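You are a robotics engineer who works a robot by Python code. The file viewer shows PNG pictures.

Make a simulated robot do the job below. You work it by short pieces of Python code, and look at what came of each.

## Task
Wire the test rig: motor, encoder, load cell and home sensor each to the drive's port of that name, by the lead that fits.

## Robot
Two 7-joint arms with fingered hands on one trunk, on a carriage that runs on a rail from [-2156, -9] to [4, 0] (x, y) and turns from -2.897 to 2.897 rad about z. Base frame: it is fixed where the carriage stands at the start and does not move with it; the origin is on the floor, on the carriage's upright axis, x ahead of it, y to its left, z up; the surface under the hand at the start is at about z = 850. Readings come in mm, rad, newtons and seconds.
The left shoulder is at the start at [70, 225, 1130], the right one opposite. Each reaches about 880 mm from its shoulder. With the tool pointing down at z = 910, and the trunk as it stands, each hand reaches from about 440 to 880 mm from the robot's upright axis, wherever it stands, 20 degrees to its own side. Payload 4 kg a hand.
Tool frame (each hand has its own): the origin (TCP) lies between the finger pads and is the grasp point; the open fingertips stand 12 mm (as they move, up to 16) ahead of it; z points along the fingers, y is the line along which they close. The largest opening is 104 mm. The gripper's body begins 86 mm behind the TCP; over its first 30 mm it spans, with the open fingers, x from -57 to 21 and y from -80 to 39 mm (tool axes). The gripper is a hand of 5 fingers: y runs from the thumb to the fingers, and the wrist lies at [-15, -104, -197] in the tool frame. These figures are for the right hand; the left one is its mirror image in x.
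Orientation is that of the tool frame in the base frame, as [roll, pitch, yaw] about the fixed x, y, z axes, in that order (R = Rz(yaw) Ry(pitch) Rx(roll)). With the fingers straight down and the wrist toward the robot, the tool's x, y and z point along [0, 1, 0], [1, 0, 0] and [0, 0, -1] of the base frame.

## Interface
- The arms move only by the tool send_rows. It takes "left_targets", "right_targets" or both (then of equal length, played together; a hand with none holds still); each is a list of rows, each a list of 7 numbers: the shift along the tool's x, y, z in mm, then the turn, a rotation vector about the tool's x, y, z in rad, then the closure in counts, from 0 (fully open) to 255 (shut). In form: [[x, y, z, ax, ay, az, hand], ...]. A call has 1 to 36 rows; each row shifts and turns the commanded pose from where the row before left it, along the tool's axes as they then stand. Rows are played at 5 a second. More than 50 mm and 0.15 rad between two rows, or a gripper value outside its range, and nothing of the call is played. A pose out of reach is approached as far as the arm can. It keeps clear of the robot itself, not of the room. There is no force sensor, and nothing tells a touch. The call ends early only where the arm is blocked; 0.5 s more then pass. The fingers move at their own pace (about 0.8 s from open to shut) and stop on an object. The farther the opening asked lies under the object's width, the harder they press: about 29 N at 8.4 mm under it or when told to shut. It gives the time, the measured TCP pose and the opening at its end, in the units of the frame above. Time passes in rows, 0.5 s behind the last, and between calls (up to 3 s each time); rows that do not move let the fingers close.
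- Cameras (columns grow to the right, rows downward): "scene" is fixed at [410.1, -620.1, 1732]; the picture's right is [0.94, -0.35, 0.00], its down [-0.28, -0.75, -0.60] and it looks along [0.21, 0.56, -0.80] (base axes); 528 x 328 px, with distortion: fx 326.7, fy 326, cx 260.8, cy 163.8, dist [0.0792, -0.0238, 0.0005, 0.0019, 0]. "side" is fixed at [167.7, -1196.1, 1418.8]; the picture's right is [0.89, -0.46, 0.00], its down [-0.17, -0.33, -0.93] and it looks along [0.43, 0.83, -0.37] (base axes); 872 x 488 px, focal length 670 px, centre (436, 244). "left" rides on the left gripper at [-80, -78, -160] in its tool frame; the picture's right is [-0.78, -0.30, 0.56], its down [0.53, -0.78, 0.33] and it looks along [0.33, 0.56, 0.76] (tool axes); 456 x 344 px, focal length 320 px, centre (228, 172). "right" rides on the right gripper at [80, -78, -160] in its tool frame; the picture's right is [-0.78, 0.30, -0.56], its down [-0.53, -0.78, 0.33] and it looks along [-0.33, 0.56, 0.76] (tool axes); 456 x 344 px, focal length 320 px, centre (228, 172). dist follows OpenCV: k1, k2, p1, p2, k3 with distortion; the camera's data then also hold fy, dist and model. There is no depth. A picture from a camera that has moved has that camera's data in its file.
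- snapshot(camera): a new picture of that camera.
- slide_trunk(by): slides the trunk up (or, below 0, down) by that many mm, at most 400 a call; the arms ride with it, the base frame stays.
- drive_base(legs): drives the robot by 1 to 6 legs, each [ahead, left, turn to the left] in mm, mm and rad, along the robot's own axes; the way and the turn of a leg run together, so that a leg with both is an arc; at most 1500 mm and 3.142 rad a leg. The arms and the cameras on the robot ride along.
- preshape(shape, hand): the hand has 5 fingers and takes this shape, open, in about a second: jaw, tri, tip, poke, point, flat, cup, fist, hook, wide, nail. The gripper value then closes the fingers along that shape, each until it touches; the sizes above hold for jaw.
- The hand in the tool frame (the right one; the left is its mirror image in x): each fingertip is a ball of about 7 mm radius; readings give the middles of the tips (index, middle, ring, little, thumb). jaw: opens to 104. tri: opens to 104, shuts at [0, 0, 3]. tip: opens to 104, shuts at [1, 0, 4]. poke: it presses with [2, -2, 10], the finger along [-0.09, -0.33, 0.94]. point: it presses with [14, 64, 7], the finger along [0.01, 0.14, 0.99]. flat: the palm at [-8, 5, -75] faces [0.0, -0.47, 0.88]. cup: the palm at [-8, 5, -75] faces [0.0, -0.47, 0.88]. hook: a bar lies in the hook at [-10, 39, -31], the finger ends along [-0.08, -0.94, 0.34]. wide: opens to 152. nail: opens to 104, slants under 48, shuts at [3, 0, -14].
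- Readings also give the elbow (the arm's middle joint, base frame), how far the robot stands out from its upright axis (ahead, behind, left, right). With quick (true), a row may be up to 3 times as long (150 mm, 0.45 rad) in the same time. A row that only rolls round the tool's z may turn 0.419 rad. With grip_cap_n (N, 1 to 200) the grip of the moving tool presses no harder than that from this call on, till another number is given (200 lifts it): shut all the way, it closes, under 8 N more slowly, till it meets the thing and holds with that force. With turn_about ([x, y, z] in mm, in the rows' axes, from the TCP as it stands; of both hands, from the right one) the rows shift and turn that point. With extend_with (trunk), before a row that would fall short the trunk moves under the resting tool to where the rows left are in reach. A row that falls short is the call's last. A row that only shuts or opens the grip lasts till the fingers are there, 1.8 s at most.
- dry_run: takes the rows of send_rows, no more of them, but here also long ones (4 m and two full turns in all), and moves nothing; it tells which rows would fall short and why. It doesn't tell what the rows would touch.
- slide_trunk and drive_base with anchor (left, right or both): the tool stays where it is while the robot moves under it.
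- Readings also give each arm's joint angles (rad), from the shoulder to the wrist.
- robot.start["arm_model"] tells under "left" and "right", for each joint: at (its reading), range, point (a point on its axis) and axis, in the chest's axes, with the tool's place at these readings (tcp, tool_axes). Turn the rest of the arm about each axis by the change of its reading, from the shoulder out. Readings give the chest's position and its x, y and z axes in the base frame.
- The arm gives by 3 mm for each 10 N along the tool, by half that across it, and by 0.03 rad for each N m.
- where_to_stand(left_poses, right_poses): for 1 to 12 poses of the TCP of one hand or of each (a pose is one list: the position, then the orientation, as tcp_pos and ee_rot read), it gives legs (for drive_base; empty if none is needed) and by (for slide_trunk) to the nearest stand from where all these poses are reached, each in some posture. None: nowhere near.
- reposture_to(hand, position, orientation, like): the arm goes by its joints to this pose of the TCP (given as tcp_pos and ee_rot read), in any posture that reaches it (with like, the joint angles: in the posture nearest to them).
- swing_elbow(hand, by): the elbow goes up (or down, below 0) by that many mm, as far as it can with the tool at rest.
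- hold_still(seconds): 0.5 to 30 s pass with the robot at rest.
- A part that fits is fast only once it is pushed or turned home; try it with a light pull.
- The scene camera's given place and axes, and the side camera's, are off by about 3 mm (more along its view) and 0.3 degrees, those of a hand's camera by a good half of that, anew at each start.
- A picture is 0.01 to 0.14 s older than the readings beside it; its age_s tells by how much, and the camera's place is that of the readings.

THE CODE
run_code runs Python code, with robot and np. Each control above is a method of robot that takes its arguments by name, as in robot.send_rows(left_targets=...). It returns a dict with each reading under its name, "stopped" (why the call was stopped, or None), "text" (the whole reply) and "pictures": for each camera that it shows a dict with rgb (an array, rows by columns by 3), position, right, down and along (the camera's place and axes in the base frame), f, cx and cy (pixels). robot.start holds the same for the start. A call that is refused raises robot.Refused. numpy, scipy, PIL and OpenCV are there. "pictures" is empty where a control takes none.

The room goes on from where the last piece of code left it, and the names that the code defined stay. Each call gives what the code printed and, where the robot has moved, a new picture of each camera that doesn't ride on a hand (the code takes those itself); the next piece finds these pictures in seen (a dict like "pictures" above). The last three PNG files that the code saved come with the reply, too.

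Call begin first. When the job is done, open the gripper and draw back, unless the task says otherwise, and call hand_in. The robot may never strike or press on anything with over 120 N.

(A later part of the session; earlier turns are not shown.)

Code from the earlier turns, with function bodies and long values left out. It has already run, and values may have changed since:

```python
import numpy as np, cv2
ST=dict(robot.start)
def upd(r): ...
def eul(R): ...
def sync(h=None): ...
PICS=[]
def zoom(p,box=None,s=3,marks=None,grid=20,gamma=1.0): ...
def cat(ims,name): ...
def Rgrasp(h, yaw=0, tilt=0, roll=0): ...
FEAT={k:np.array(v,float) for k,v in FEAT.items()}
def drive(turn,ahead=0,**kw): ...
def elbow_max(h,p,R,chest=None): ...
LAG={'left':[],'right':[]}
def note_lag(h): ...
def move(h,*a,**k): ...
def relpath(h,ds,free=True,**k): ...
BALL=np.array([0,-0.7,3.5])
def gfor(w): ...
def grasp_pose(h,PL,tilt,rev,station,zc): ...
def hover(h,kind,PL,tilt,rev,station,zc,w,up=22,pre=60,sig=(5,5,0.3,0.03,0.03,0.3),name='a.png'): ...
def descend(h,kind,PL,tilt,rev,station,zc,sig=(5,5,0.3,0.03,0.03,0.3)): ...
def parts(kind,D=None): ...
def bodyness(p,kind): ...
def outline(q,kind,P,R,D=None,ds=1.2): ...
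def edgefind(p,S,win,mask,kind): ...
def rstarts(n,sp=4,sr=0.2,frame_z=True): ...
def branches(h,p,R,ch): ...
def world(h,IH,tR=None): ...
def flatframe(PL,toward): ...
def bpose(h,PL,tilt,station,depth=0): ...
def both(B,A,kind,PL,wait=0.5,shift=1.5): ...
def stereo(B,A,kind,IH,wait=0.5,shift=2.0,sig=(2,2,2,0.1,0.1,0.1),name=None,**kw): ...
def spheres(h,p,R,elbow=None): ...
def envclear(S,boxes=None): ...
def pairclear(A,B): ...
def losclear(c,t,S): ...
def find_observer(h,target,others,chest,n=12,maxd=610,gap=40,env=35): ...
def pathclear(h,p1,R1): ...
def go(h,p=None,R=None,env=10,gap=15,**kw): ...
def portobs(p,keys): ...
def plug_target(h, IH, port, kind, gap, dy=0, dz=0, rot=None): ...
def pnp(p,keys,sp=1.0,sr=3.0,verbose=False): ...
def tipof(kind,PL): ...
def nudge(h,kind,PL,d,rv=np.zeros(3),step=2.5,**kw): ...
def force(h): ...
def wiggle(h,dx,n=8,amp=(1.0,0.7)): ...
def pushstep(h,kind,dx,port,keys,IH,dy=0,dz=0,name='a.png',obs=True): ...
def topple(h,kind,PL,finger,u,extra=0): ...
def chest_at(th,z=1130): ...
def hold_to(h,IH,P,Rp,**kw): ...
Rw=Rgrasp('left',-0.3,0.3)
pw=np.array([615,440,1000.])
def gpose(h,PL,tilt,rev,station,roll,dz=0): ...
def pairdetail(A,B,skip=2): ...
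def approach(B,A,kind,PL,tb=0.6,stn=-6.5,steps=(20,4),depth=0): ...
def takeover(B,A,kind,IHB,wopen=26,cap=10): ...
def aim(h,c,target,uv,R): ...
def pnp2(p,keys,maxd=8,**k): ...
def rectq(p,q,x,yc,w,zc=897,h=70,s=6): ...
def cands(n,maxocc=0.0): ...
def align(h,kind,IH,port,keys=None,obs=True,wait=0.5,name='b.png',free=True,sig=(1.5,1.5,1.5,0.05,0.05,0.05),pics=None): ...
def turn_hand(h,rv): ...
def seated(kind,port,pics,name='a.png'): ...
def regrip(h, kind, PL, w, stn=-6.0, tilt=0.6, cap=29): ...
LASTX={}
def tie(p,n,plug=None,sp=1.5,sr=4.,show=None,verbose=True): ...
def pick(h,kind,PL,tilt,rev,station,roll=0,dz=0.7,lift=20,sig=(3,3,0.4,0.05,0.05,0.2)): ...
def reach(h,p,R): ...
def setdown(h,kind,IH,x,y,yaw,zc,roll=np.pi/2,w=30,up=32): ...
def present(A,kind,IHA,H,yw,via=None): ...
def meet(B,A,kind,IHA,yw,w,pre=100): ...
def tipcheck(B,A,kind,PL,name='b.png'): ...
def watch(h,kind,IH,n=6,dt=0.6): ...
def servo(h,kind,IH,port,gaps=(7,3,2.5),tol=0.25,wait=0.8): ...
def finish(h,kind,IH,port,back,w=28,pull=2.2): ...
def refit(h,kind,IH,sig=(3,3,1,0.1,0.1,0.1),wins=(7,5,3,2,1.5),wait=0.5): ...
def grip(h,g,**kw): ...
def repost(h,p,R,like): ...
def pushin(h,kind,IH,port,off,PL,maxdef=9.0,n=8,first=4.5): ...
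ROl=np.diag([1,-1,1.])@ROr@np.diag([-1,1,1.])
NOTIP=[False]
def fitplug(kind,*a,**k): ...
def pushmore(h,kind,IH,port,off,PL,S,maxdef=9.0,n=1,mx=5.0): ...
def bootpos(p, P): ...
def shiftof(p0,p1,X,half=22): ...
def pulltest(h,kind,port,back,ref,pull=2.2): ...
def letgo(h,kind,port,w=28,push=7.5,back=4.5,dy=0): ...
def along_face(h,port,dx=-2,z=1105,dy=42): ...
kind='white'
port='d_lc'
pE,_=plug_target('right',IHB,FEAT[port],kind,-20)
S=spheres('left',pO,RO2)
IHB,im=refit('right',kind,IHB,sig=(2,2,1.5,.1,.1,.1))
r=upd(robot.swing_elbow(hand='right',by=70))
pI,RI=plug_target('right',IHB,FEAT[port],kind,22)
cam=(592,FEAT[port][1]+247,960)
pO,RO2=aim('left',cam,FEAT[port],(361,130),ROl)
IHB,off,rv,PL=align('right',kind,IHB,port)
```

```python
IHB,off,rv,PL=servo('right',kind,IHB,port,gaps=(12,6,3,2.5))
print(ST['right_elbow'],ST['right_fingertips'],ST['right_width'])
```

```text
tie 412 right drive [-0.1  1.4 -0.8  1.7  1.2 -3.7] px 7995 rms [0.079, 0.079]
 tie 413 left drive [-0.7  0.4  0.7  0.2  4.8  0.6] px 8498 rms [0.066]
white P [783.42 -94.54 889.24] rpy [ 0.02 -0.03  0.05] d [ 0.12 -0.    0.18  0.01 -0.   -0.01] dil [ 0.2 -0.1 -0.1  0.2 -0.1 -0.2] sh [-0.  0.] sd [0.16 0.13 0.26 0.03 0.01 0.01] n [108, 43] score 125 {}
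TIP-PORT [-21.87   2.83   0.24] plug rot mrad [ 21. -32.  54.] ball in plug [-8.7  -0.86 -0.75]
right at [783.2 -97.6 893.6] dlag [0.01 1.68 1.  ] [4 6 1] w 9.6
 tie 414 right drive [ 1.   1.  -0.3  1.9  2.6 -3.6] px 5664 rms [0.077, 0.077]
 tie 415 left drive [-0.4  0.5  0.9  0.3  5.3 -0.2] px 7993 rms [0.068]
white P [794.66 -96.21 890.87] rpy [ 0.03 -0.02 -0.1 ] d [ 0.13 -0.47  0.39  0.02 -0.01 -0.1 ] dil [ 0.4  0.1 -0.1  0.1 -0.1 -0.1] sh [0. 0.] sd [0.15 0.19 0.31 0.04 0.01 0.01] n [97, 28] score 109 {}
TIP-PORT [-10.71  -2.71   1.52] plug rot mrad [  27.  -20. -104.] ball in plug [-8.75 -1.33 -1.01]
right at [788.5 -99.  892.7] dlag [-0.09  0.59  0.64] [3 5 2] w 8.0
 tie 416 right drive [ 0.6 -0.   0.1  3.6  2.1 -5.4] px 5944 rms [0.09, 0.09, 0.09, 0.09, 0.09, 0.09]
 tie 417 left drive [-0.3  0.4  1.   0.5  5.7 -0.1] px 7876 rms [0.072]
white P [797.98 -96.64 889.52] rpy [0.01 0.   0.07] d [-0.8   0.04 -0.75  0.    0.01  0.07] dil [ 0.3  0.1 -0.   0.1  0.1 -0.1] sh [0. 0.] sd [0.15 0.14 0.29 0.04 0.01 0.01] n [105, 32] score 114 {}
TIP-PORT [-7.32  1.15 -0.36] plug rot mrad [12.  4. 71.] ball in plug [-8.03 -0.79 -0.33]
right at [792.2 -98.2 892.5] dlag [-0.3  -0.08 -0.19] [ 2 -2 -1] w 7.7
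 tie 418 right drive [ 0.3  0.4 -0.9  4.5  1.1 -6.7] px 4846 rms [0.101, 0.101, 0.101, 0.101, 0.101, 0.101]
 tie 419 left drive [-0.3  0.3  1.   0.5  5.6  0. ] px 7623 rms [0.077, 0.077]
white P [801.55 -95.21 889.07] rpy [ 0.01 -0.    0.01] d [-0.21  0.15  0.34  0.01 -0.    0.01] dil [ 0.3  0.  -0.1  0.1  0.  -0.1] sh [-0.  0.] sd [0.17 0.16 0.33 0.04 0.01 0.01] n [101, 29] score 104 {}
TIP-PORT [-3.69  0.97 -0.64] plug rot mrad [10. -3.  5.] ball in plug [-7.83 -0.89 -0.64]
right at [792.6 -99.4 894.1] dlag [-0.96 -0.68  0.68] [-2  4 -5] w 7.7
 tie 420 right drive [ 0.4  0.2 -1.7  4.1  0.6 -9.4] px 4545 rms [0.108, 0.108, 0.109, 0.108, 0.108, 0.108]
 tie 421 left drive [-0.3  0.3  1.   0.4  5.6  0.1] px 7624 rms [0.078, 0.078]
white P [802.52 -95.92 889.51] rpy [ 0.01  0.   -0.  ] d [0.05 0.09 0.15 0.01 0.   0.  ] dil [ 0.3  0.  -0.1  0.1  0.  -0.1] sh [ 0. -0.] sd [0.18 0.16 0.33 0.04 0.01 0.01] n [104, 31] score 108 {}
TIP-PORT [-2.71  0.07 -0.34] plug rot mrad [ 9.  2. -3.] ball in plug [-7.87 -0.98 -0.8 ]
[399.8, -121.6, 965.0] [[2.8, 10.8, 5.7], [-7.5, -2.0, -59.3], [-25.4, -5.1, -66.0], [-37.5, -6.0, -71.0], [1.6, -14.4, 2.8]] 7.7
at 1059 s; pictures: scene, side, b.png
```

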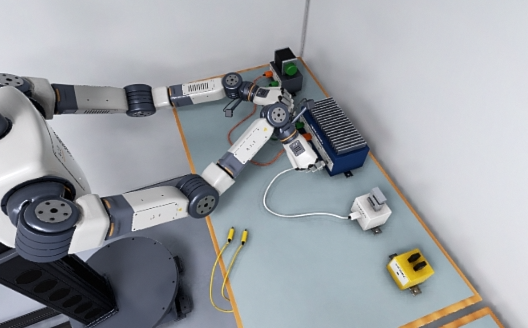

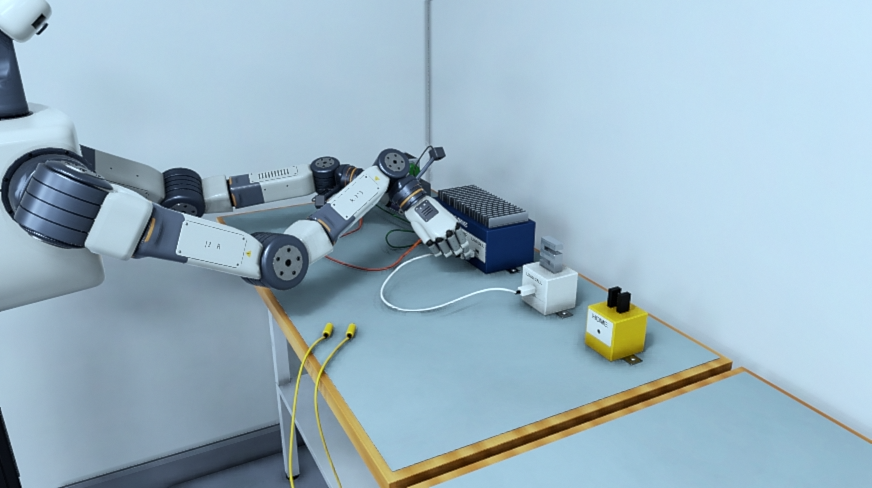

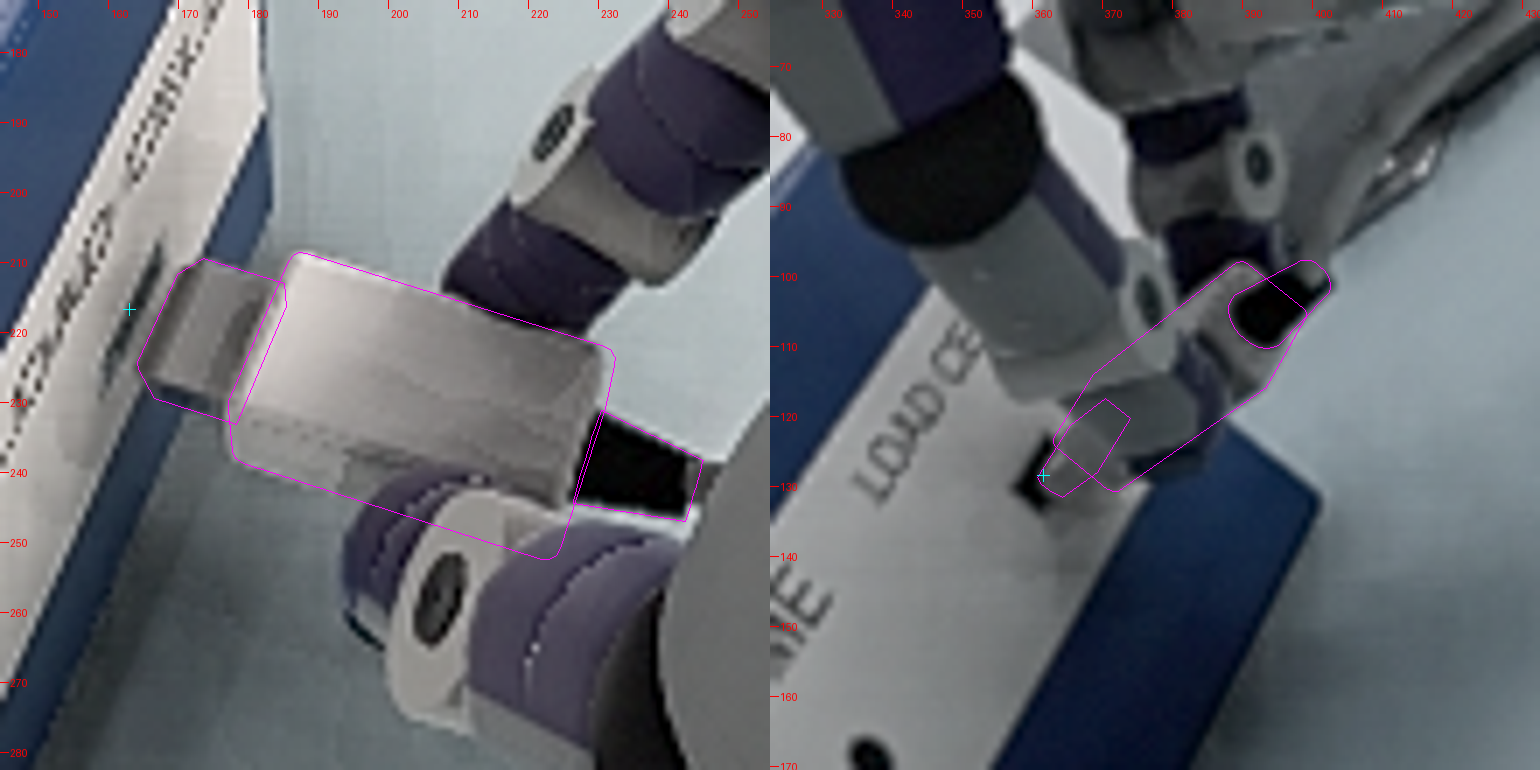

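```python
IHB,off,rv,PL=align('right',kind,IHB,port)
if np.abs(off[1:]).max()<0.6 and np.abs(rv).max()<0.03:
    IHB,off,PL,cmd,defl=pushin('right',kind,IHB,port,off,PL,n=1)
```

```text
tie 422 right drive [ 0.4  0.3 -1.7  3.5  0.5 -9. ] px 4548 rms [0.11, 0.11, 0.111, 0.11, 0.11, 0.11]
 tie 423 left drive [-0.2  0.3  0.8  0.2  4.8 -0.1] px 7630 rms [0.078, 0.078]
white P [803.35 -95.05 890.85] rpy [ 0.03 -0.04 -0.03] d [ 0.83  0.94  1.38  0.02 -0.04 -0.03] dil [ 0.1  0.1 -0.1  0.1 -0.1  0.1] sh [-0. -0.] sd [0.17 0.18 0.32 0.04 0.01 0.01] n [101, 28] score 92 {}
TIP-PORT [-1.92  0.18  1.97] plug rot mrad [ 27. -38. -33.] ball in plug [-8.71 -2.23 -1.79]
at 1061 s; pictures: scene, side, b.png
```

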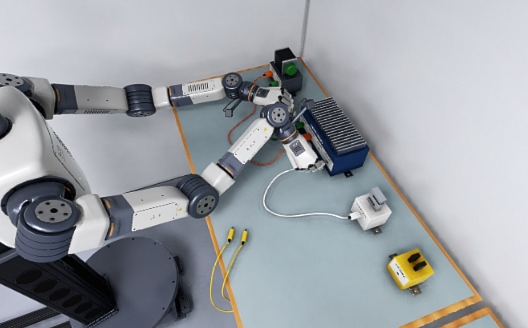

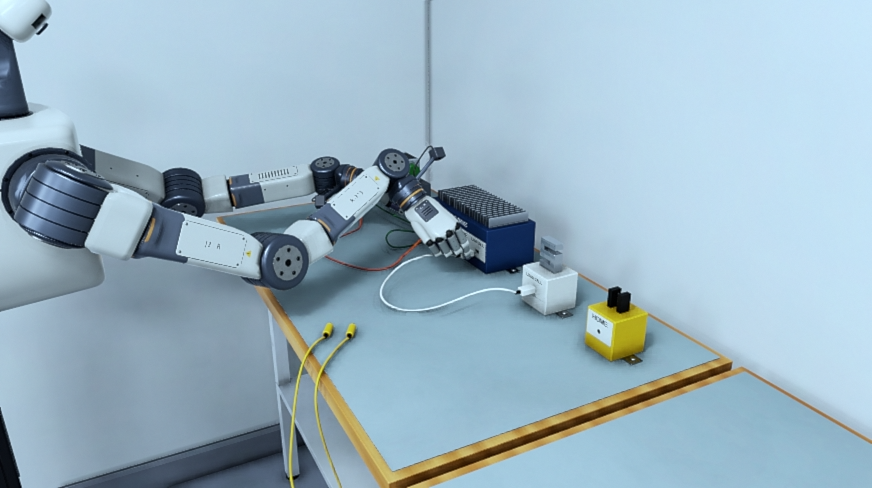

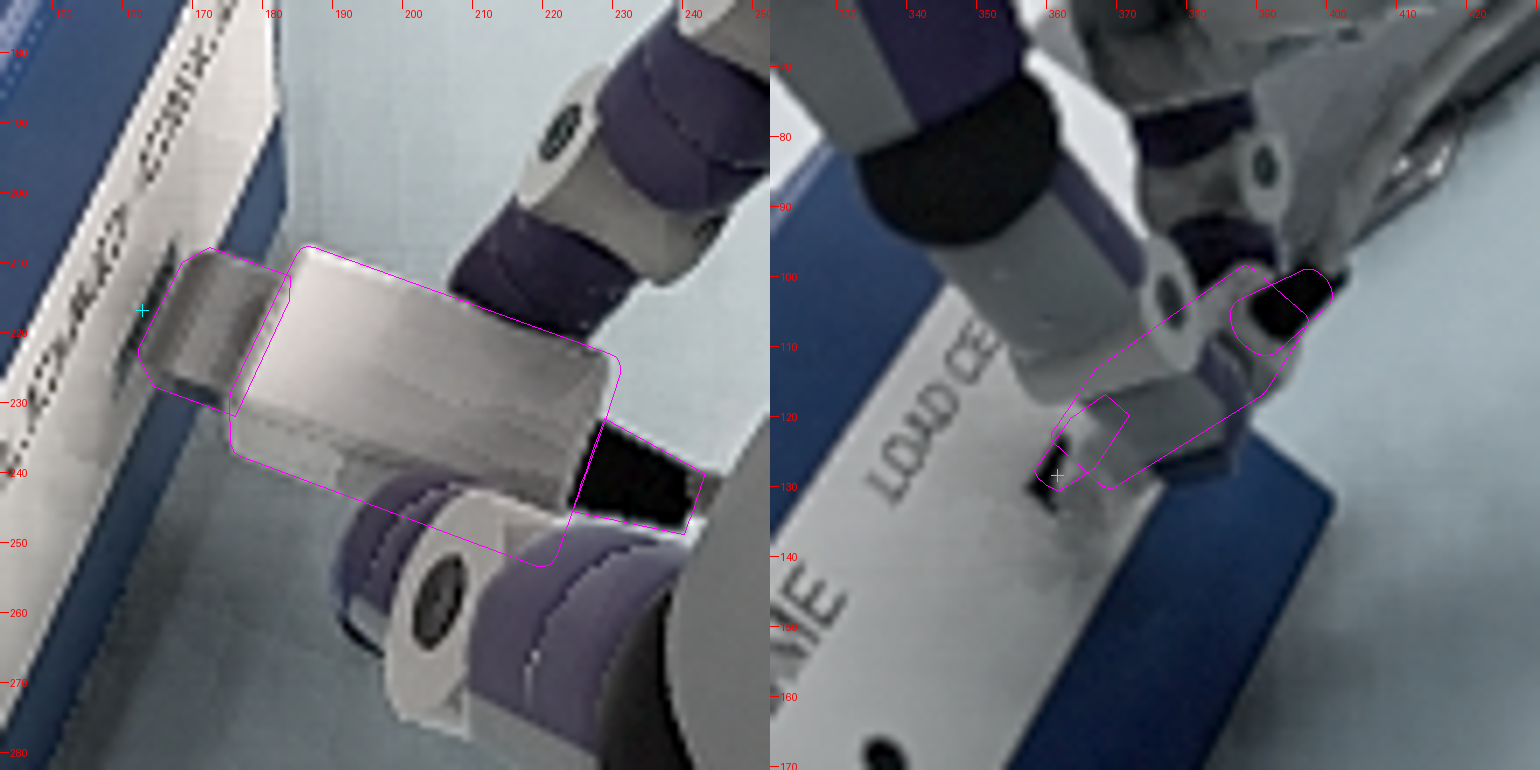

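```python
for i in range(8):
    upd(robot.hold_still(seconds=0.5));print(np.array(ST['right_fingertips'])[[0,4]].tolist(),ST['right_width'])
```

```text
[[2.4, 10.0, 4.0], [4.2, -15.8, 2.8]] 9.1
[[3.0, 11.0, 5.0], [1.0, -14.6, 3.3]] 8.7
[[3.0, 11.0, 5.0], [1.0, -14.6, 3.3]] 8.7
[[3.0, 11.0, 5.0], [1.5, -14.7, 3.3]] 8.7
[[3.0, 11.0, 5.0], [3.3, -14.9, 2.5]] 8.5
[[3.0, 11.0, 5.0], [3.3, -14.9, 2.5]] 8.5
[[3.0, 11.0, 5.0], [3.3, -14.9, 2.5]] 8.5
[[3.0, 11.0, 5.0], [3.3, -14.9, 2.5]] 8.5
at 1065 s; pictures: scene, side
```

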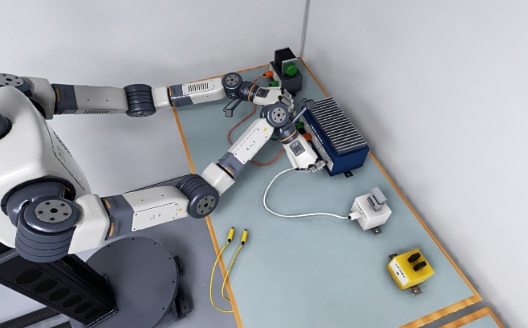

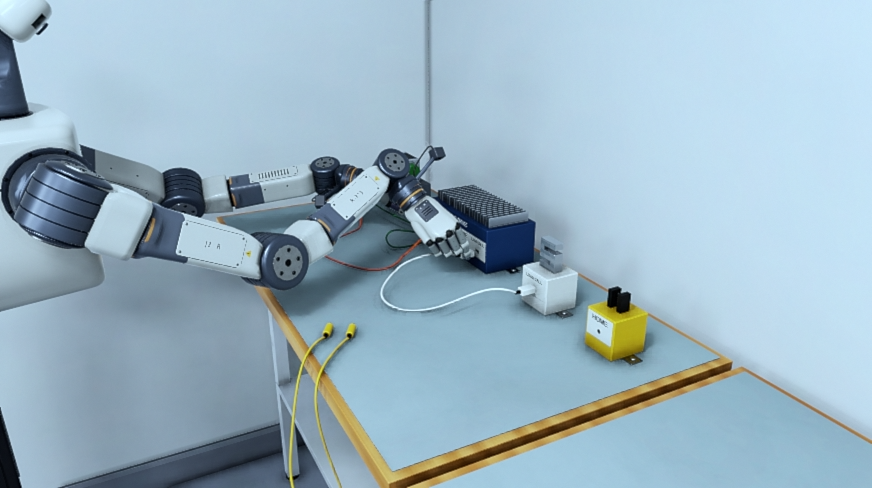

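```python
relpath('right',[[-3,0,0]],step=1.5)
grip('right',255,grip_cap_n=12)
IHB=watch('right',kind,IHB,n=5)
IHB,off,rv,PL=align('right',kind,IHB,port)
```

```text
right at [791.8 -98.  892.5] lag [ 0.31  0.96 -1.28] [-4  5 -5] w 8.5
right width 9.2 tips [[1.1, 10.3, 4.2], [-7.5, -2.0, -59.3], [-25.4, -5.1, -66.0], [-37.5, -6.0, -71.0], [4.0, -16.8, 2.8]]
 settled 9.8
 [ 0.05 -0.09 -0.04] [ 6.54 -2.74  5.87] 65 9.3 [[0.5, 10.6, 4.1], [2.1, -16.3, 3.1]]
 [ 0.04 -0.07 -0.03] [ 6.2  -2.82  5.9 ] 83 9.1 [[0.5, 10.6, 4.1], [0.8, -15.5, 2.3]]
 [ 0.04 -0.06 -0.04] [ 6.17 -2.78  5.93] 80 9.1 [[0.5, 10.6, 4.1], [0.8, -15.5, 2.3]]
 [-0.   -0.04  0.02] [ 5.5  -2.94  5.89] 83 9.1 [[0.5, 10.6, 4.1], [0.0, -16.1, 3.0]]
 [-0.01 -0.03  0.02] [ 5.41 -2.93  5.89] 84 9.1 [[0.5, 10.6, 4.1], [0.0, -16.1, 3.0]]
 tie 429 right drive [ 1.   0.2 -1.3  2.7 -0.1 -7.2] px 5002 rms [0.09, 0.09, 0.09, 0.09, 0.09, 0.09]
 tie 430 left drive [-0.1  0.2  1.1  0.2  5.4 -0.1] px 7666 rms [0.072]
white P [798.54 -95.53 888.46] rpy [-0.01  0.04  0.  ] d [ 0.21 -0.48 -1.13 -0.01  0.   -0.  ] dil [ 0.3  0.1 -0.1  0.1  0.1 -0.1] sh [0. 0.] sd [0.16 0.16 0.29 0.04 0.01 0.01] n [97, 31] score 110 {}
TIP-PORT [-6.71  0.62 -2.22] plug rot mrad [-14.  36.   4.] ball in plug [-6.13 -1.64  0.17]
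at 1071 s; pictures: scene, side, b.png
```

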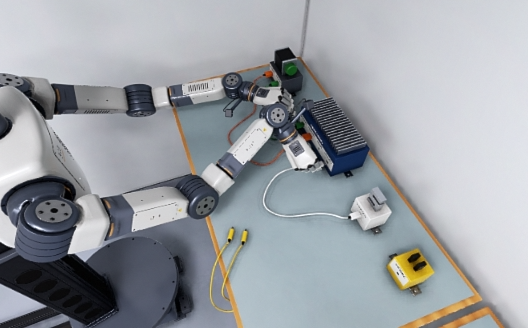

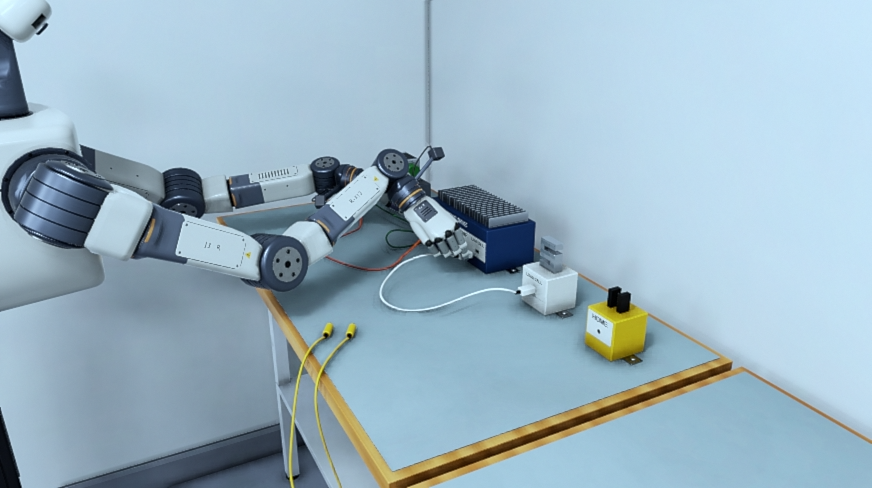

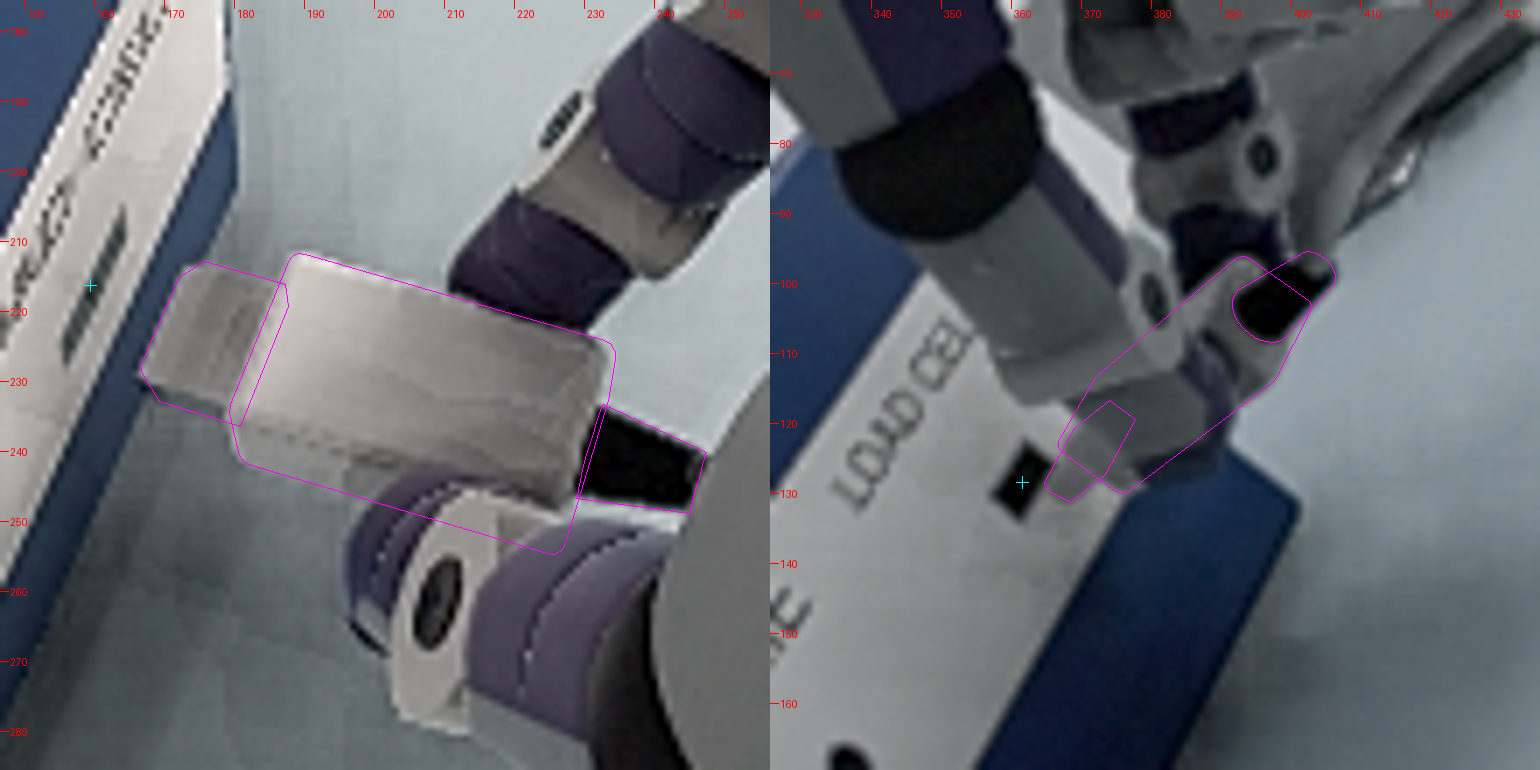

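```python
IHB,off,rv,PL=servo('right',kind,IHB,port,gaps=(4,2.5,2.5))
print(np.array(ST['right_fingertips'])[[0,4]].tolist(),ST['right_width'])
if np.abs(off[1:]).max()<0.6 and np.abs(rv).max()<0.035:
    IHB,off,PL,cmd,defl=pushin('right',kind,IHB,port,off,PL,n=1)
```

```text
tie 431 right drive [ 0.7  0.1 -1.   2.9 -0.1 -6.7] px 5018 rms [0.091, 0.091, 0.091, 0.091, 0.091, 0.091]
 tie 432 left drive [-0.2  0.1  1.   0.2  5.3  0.3] px 7649 rms [0.072]
white P [798.6  -95.63 888.39] rpy [-0.03  0.04 -0.  ] d [ 0.07 -0.12 -0.07 -0.01  0.   -0.  ] dil [ 0.2 -0.  -0.1  0.1  0.1 -0.1] sh [0. 0.] sd [0.19 0.18 0.29 0.04 0.01 0.01] n [96, 31] score 107 {}
TIP-PORT [-6.66  0.39 -2.32] plug rot mrad [-25.  37.  -1.] ball in plug [-6.19 -1.56  0.22]
right at [794.1 -98.9 892.9] dlag [ 1.11  0.07 -1.67] [ 0  2 -3] w 9.1
 tie 433 right drive [ 0.5  0.3 -1.3  3.7  0.3 -6.7] px 4791 rms [0.1, 0.1, 0.101, 0.1, 0.1, 0.1]
 tie 434 left drive [-0.1  0.2  1.   0.2  5.2 -0.1] px 7604 rms [0.075, 0.075]
white P [801.54 -95.79 889.76] rpy [-0.    0.01 -0.02] d [ 0.19  0.08  0.26  0.01 -0.   -0.02] dil [ 0.3  0.  -0.1  0.1  0.1 -0.1] sh [-0. -0.] sd [0.16 0.15 0.3  0.04 0.01 0.01] n [102, 31] score 110 {}
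TIP-PORT [-3.7  -0.22 -0.31] plug rot mrad [ -1.  12. -20.] ball in plug [-6.34 -1.75 -0.03]
right at [794.5 -98.6 894.2] dlag [-0.07  0.84 -0.19] [-3  0  1] w 9.2
 tie 435 right drive [-0.1  0.7 -1.1  2.3  0.8 -4.3] px 4895 rms [0.102, 0.102, 0.103, 0.102, 0.102, 0.102]
 tie 436 left drive [-0.3  0.1  1.   0.3  5.1  0.4] px 7617 rms [0.076, 0.076]
white P [802.76 -95.25 890.75] rpy [ 0.02 -0.04  0.02] d [ 0.14  0.27  0.75  0.02 -0.04  0.01] dil [ 0.1  0.1 -0.1 -0.1  0.1 -0.1] sh [-0.  0.] sd [0.18 0.16 0.34 0.04 0.01 0.01] n [106, 30] score 101 {}
TIP-PORT [-2.5   1.22  1.81] plug rot mrad [ 21. -35.  17.] ball in plug [-6.53 -1.94 -0.49]
right at [ 796.  -100.2  894.1] dlag [ 1.02 -0.49  0.89] [ 1 -2  0] w 9.2
 tie 437 right drive [-0.4 -0.3 -1.1  3.1 -1.  -5.9] px 4448 rms [0.108, 0.108, 0.11, 0.108, 0.108, 0.108]
 tie 438 left drive [-0.2  0.2  1.1  0.3  5.5  0.1] px 7592 rms [0.077, 0.077]
white P [803.17 -96.56 890.43] rpy [ 0.04 -0.05  0.01] d [ 0.26  0.27  0.75  0.03 -0.03  0.01] dil [-0.1  0.1 -0.  -0.2 -0.  -0.1] sh [ 0. -0.] sd [0.16 0.17 0.34 0.04 0.01 0.01] n [102, 29] score 98 {}
TIP-PORT [-2.1  -0.24  1.81] plug rot mrad [ 42. -47.  11.] ball in plug [-6.87 -2.17 -0.92]
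[[0.5, 10.6, 4.1], [1.4, -15.8, 3.1]] 9.2
at 1077 s; pictures: scene, side, b.png
```

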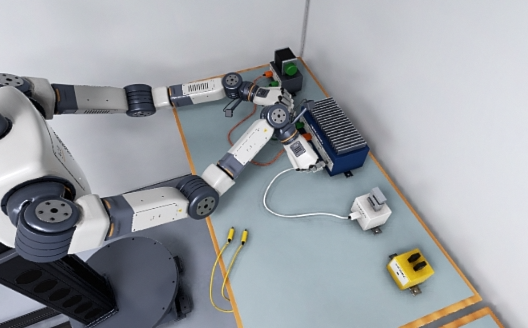

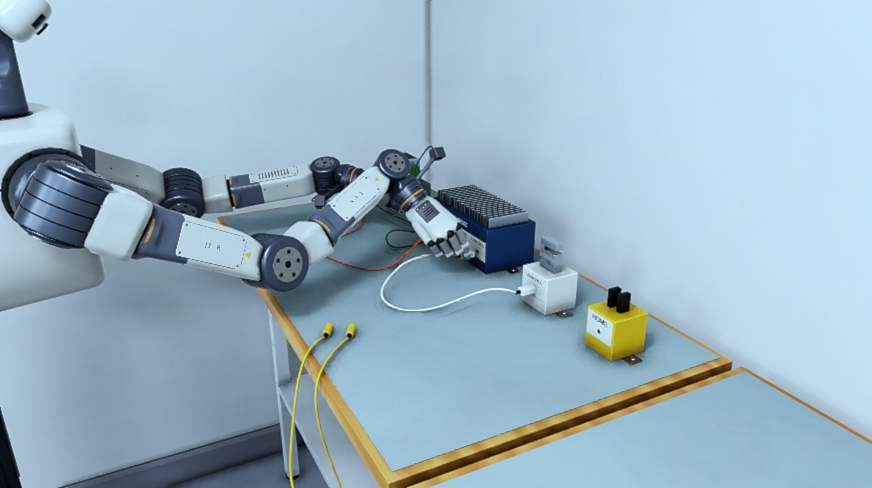

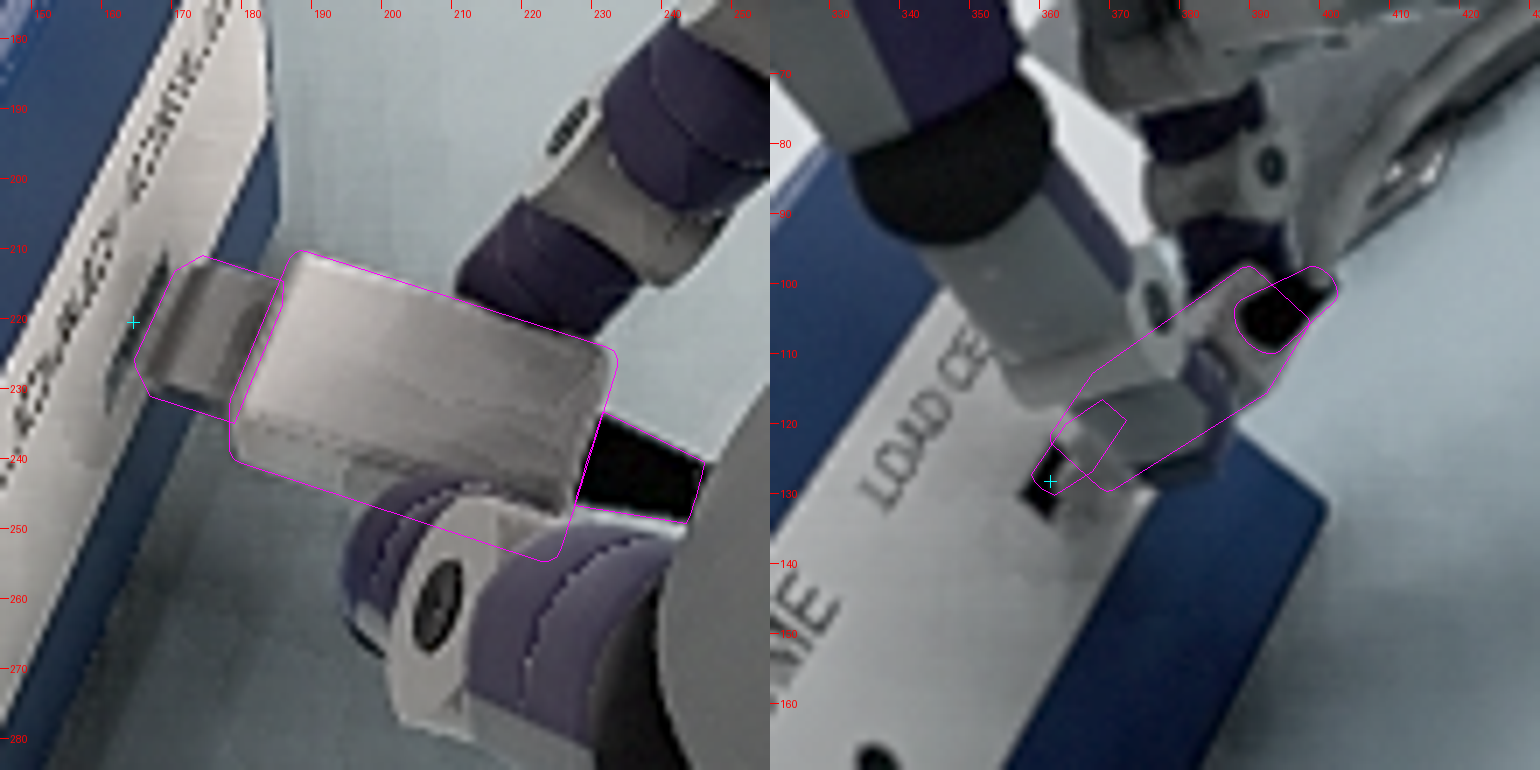

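```python
relpath('right',[[-3.5,0,0]],step=1.5)
IHB,off,rv,PL=align('right',kind,IHB,port,sig=(1.5,1.5,2.5,.05,.08,.05))
IHB,off,rv,PL=servo('right',kind,IHB,port,gaps=(5.5,5.5))
print(np.array(ST['right_fingertips'])[[0,4]].tolist(),ST['right_width'])
```

```text
right at [ 789.7 -100.9  893.3] lag [-2.04 -0.37 -0.97] [ 0  6 -2] w 9.7
 tie 439 right drive [-0.6 -0.8 -0.9  3.6 -1.9 -5.5] px 5030 rms [0.091, 0.091, 0.092, 0.091, 0.091, 0.091]
 tie 440 left drive [-0.2  0.2  1.   0.3  5.2  0.1] px 7804 rms [0.072]
white P [798.71 -97.4  889.97] rpy [ 0.05 -0.01  0.01] d [-0.4  -0.37 -0.75  0.01  0.04 -0.  ] dil [-0.1 -0.1 -0.1  0.1  0.  -0. ] sh [-0. -0.] sd [0.13 0.22 0.52 0.04 0.02 0.01] n [97, 31] score 99 {}
TIP-PORT [-6.53 -1.08  0.38] plug rot mrad [52. -8. 11.] ball in plug [-6.41 -1.79 -0.44]
 tie 441 right drive [-0.2 -0.4 -1.3  1.8 -1.5 -5.8] px 5059 rms [0.091, 0.091, 0.091, 0.091, 0.091, 0.091]
 tie 442 left drive [-0.2  0.2  1.   0.2  5.2  0.2] px 7824 rms [0.071]
white P [798.57 -97.64 889.34] rpy [ 0.01  0.03 -0.  ] d [-0.17 -0.25 -0.72 -0.04  0.04 -0.01] dil [ 0.2  0.  -0.1  0.2  0.1 -0.1] sh [0. 0.] sd [0.16 0.16 0.31 0.04 0.01 0.01] n [106, 32] score 113 {}
TIP-PORT [-6.68 -1.63 -1.17] plug rot mrad [11. 29. -2.] ball in plug [-6.21 -1.59 -0.03]
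right at [792.5 -99.6 894. ] dlag [ 0.52 -1.48 -0.37] [0 1 1] w 9.7
 tie 443 right drive [ 0.8 -0.  -1.3  3.  -0.6 -4.6] px 5117 rms [0.097, 0.097, 0.097, 0.097, 0.097, 0.097]
 tie 444 left drive [-0.2  0.2  1.   0.1  5.5 -0. ] px 7690 rms [0.076, 0.076]
white P [800.68 -95.78 889.86] rpy [-0.    0.01  0.  ] d [ 0.11 -0.02 -0.04 -0.01 -0.    0.  ] dil [ 0.2  0.2 -0.1  0.1  0.1 -0.1] sh [0. 0.] sd [0.18 0.15 0.31 0.04 0.01 0.01] n [106, 32] score 110 {}
TIP-PORT [-4.56  0.38 -0.07] plug rot mrad [-3.  6.  4.] ball in plug [-6.33 -1.56  0.03]
right at [790.8 -97.2 893.4] dlag [-0.17  1.5  -0.98] [-2  5  4] w 9.4
 tie 445 right drive [ 0.1  0.9 -1.   2.   1.9 -1.2] px 5464 rms [0.09, 0.09, 0.09, 0.09, 0.09, 0.09]
 tie 446 left drive [-0.2  0.2  1.1  0.2  5.5  0.2] px 7672 rms [0.072]
white P [798.36 -95.71 889.69] rpy [-0.    0.01  0.03] d [-0.1  -0.8  -0.32  0.    0.01  0.02] dil [ 0.3  0.  -0.   0.1  0.1 -0.1] sh [0. 0.] sd [0.15 0.15 0.29 0.04 0.01 0.01] n [105, 34] score 118 {}
TIP-PORT [-6.89  0.99 -0.37] plug rot mrad [-0. 11. 26.] ball in plug [-6.25 -0.63  0.32]
[[0.6, 11.6, 4.7], [0.9, -14.7, 2.8]] 9.0
at 1082 s; pictures: scene, side, b.png
```

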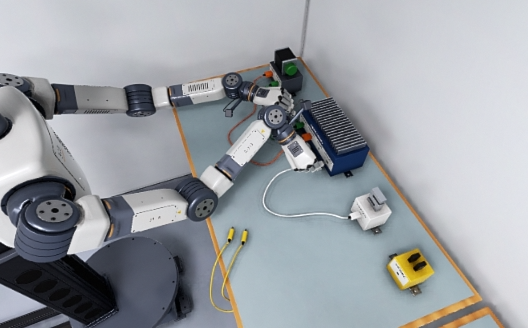

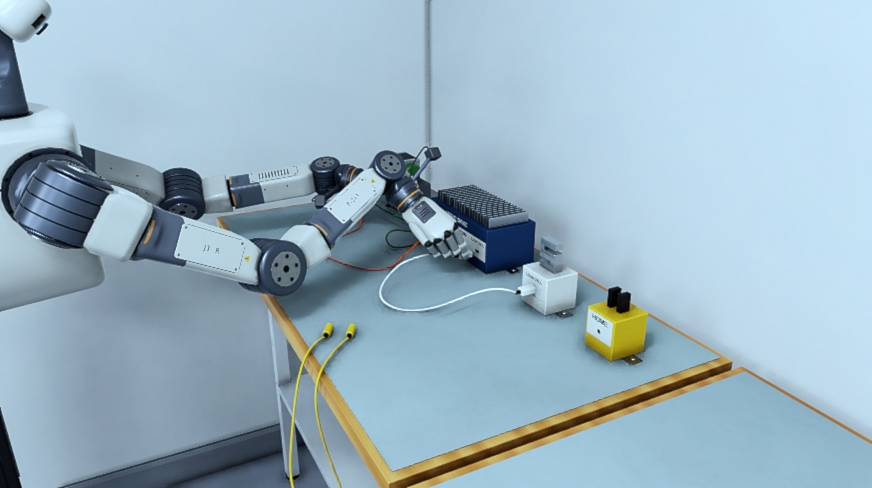

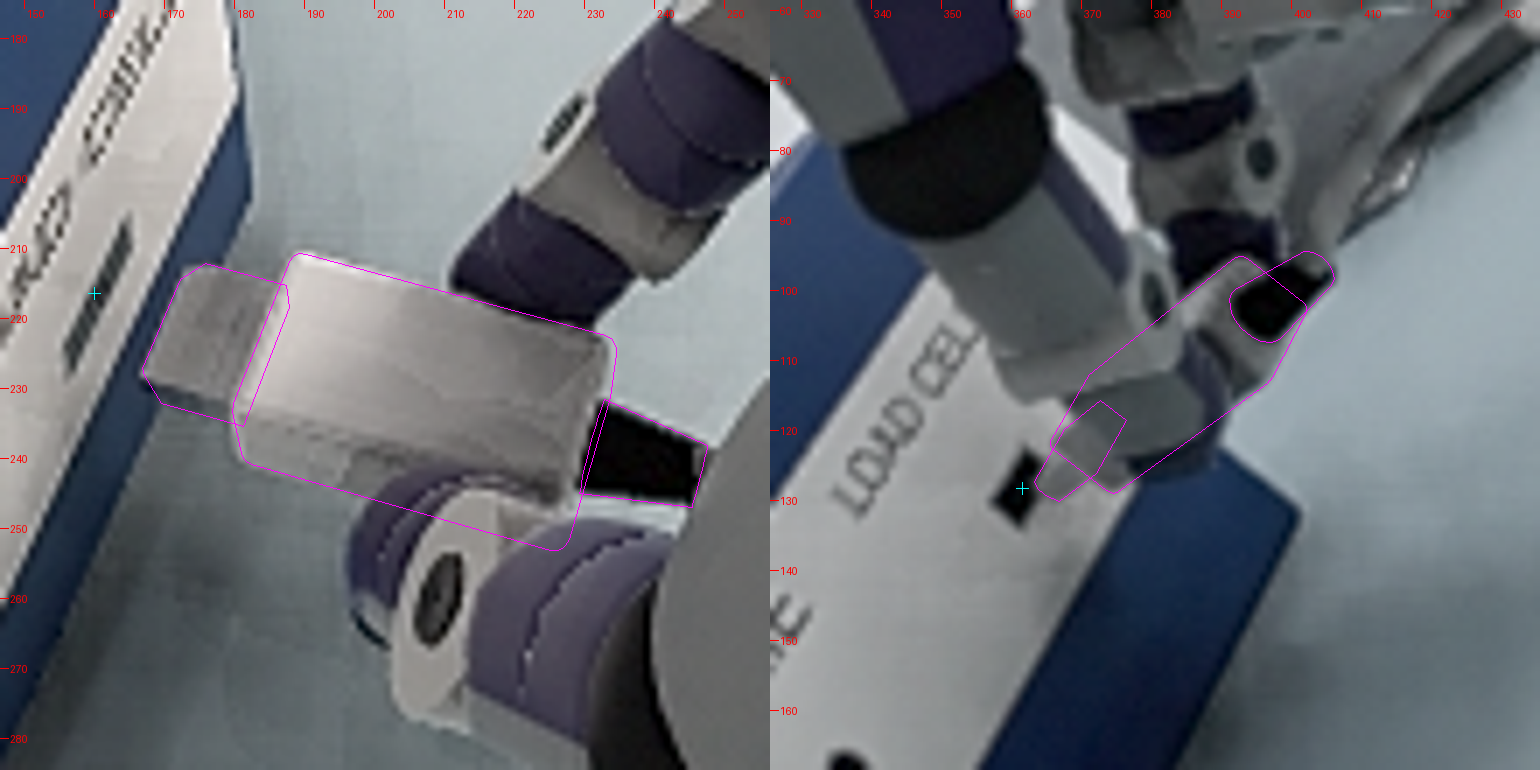

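```python
for i in range(3):
    nudge('right',kind,PL,np.array([-4.5,0,0])-off,-rv*np.array([0.5,0.5,0.8]),step=1.5)
    IHB,off,rv,PL=align('right',kind,IHB,port,wait=0.8)
    if np.abs(off[1:]).max()<0.5 and np.abs(rv).max()<0.03: break
if np.abs(off[1:]).max()<0.6 and np.abs(rv).max()<0.035:
    NOTIP[0]=True
    try: IHB,off,PL,cmd,defl=pushin('right',kind,IHB,port,off,PL,n=1)
    finally: NOTIP[0]=False
```

```text
right at [792.7 -99.4 893.6] dlag [-0.14 -0.65 -0.85] [ 2 -2  1] w 9.0
 tie 447 right drive [-0.3  0.1 -1.4  3.1 -2.7 -4.7] px 5019 rms [0.097, 0.097, 0.097, 0.097, 0.097, 0.097]
 tie 448 left drive [-0.2  0.2  1.   0.2  5.4  0.1] px 7655 rms [0.075, 0.075]
white P [800.7  -96.76 889.86] rpy [ 0.01 -0.    0.01] d [ 0.03  0.12  0.27  0.01 -0.    0.  ] dil [ 0.2  0.2 -0.   0.1  0.1 -0.1] sh [0. 0.] sd [0.17 0.15 0.3  0.04 0.01 0.01] n [108, 33] score 115 {}
TIP-PORT [-4.54 -0.57  0.16] plug rot mrad [11. -4.  5.] ball in plug [-6.28 -0.73  0.09]
right at [792.5 -99.1 894.4] dlag [-0.27 -1.11  0.08] [-1 -2 -5] w 9.0
 tie 449 right drive [ 0.3  0.3 -1.   3.  -1.6 -8.5] px 4902 rms [0.095, 0.095, 0.096, 0.095, 0.095, 0.095]
 tie 450 left drive [-0.2  0.2  1.1  0.2  5.7  0.2] px 7631 rms [0.075, 0.075]
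white P [800.89 -96.08 889.76] rpy [ 0.01 -0.   -0.  ] d [-0.09 -0.01 -0.06  0.    0.   -0.  ] dil [ 0.3  0.1 -0.1  0.1  0.  -0.1] sh [0. 0.] sd [0.17 0.15 0.29 0.04 0.01 0.01] n [104, 32] score 111 {}
TIP-PORT [-4.34 -0.11 -0.01] plug rot mrad [ 6. -1. -3.] ball in plug [-6.19 -0.72  0.14]
right at [794.1 -98.6 894.2] lag [-3.22  0.07 -0.65] [-3  4 -6] w 9.0
right at [799.6 -97.6 892.5] lag [-3.42  1.07 -1.78] [-2  6 -7] w 8.9
 tie 451 right drive [ 0.1 -0.2 -0.9  3.  -1.4 -4.8] px 3925 rms [0.115, 0.115, 0.115, 0.114, 0.115, 0.114]
 tie 452 left drive [-0.6  0.1  1.2  0.2  4.4 -0. ] px 7296 rms [0.081, 0.081]
white P [807.3  -95.85 888.88] rpy [-0.   -0.02 -0.01] d [-0.52  0.06  0.47 -0.01 -0.02 -0.  ] dil [ 0.3  0.  -0.1  0.2 -0.  -0.1] sh [ 0. -0.] sd [0.16 0.23 0.48 0.04 0.02 0.01] n [79, 27] score 94 {}
TIP-PORT [ 2.06  0.01 -0.53] plug rot mrad [ -1. -16.  -8.] ball in plug [-5.67 -0.79 -0.24]
== step 0 in 2.06 gap 7.54 deflection 2.4 force [-11.   2.  -7.]
at 1089 s; pictures: scene, side, b.png, a.png
```

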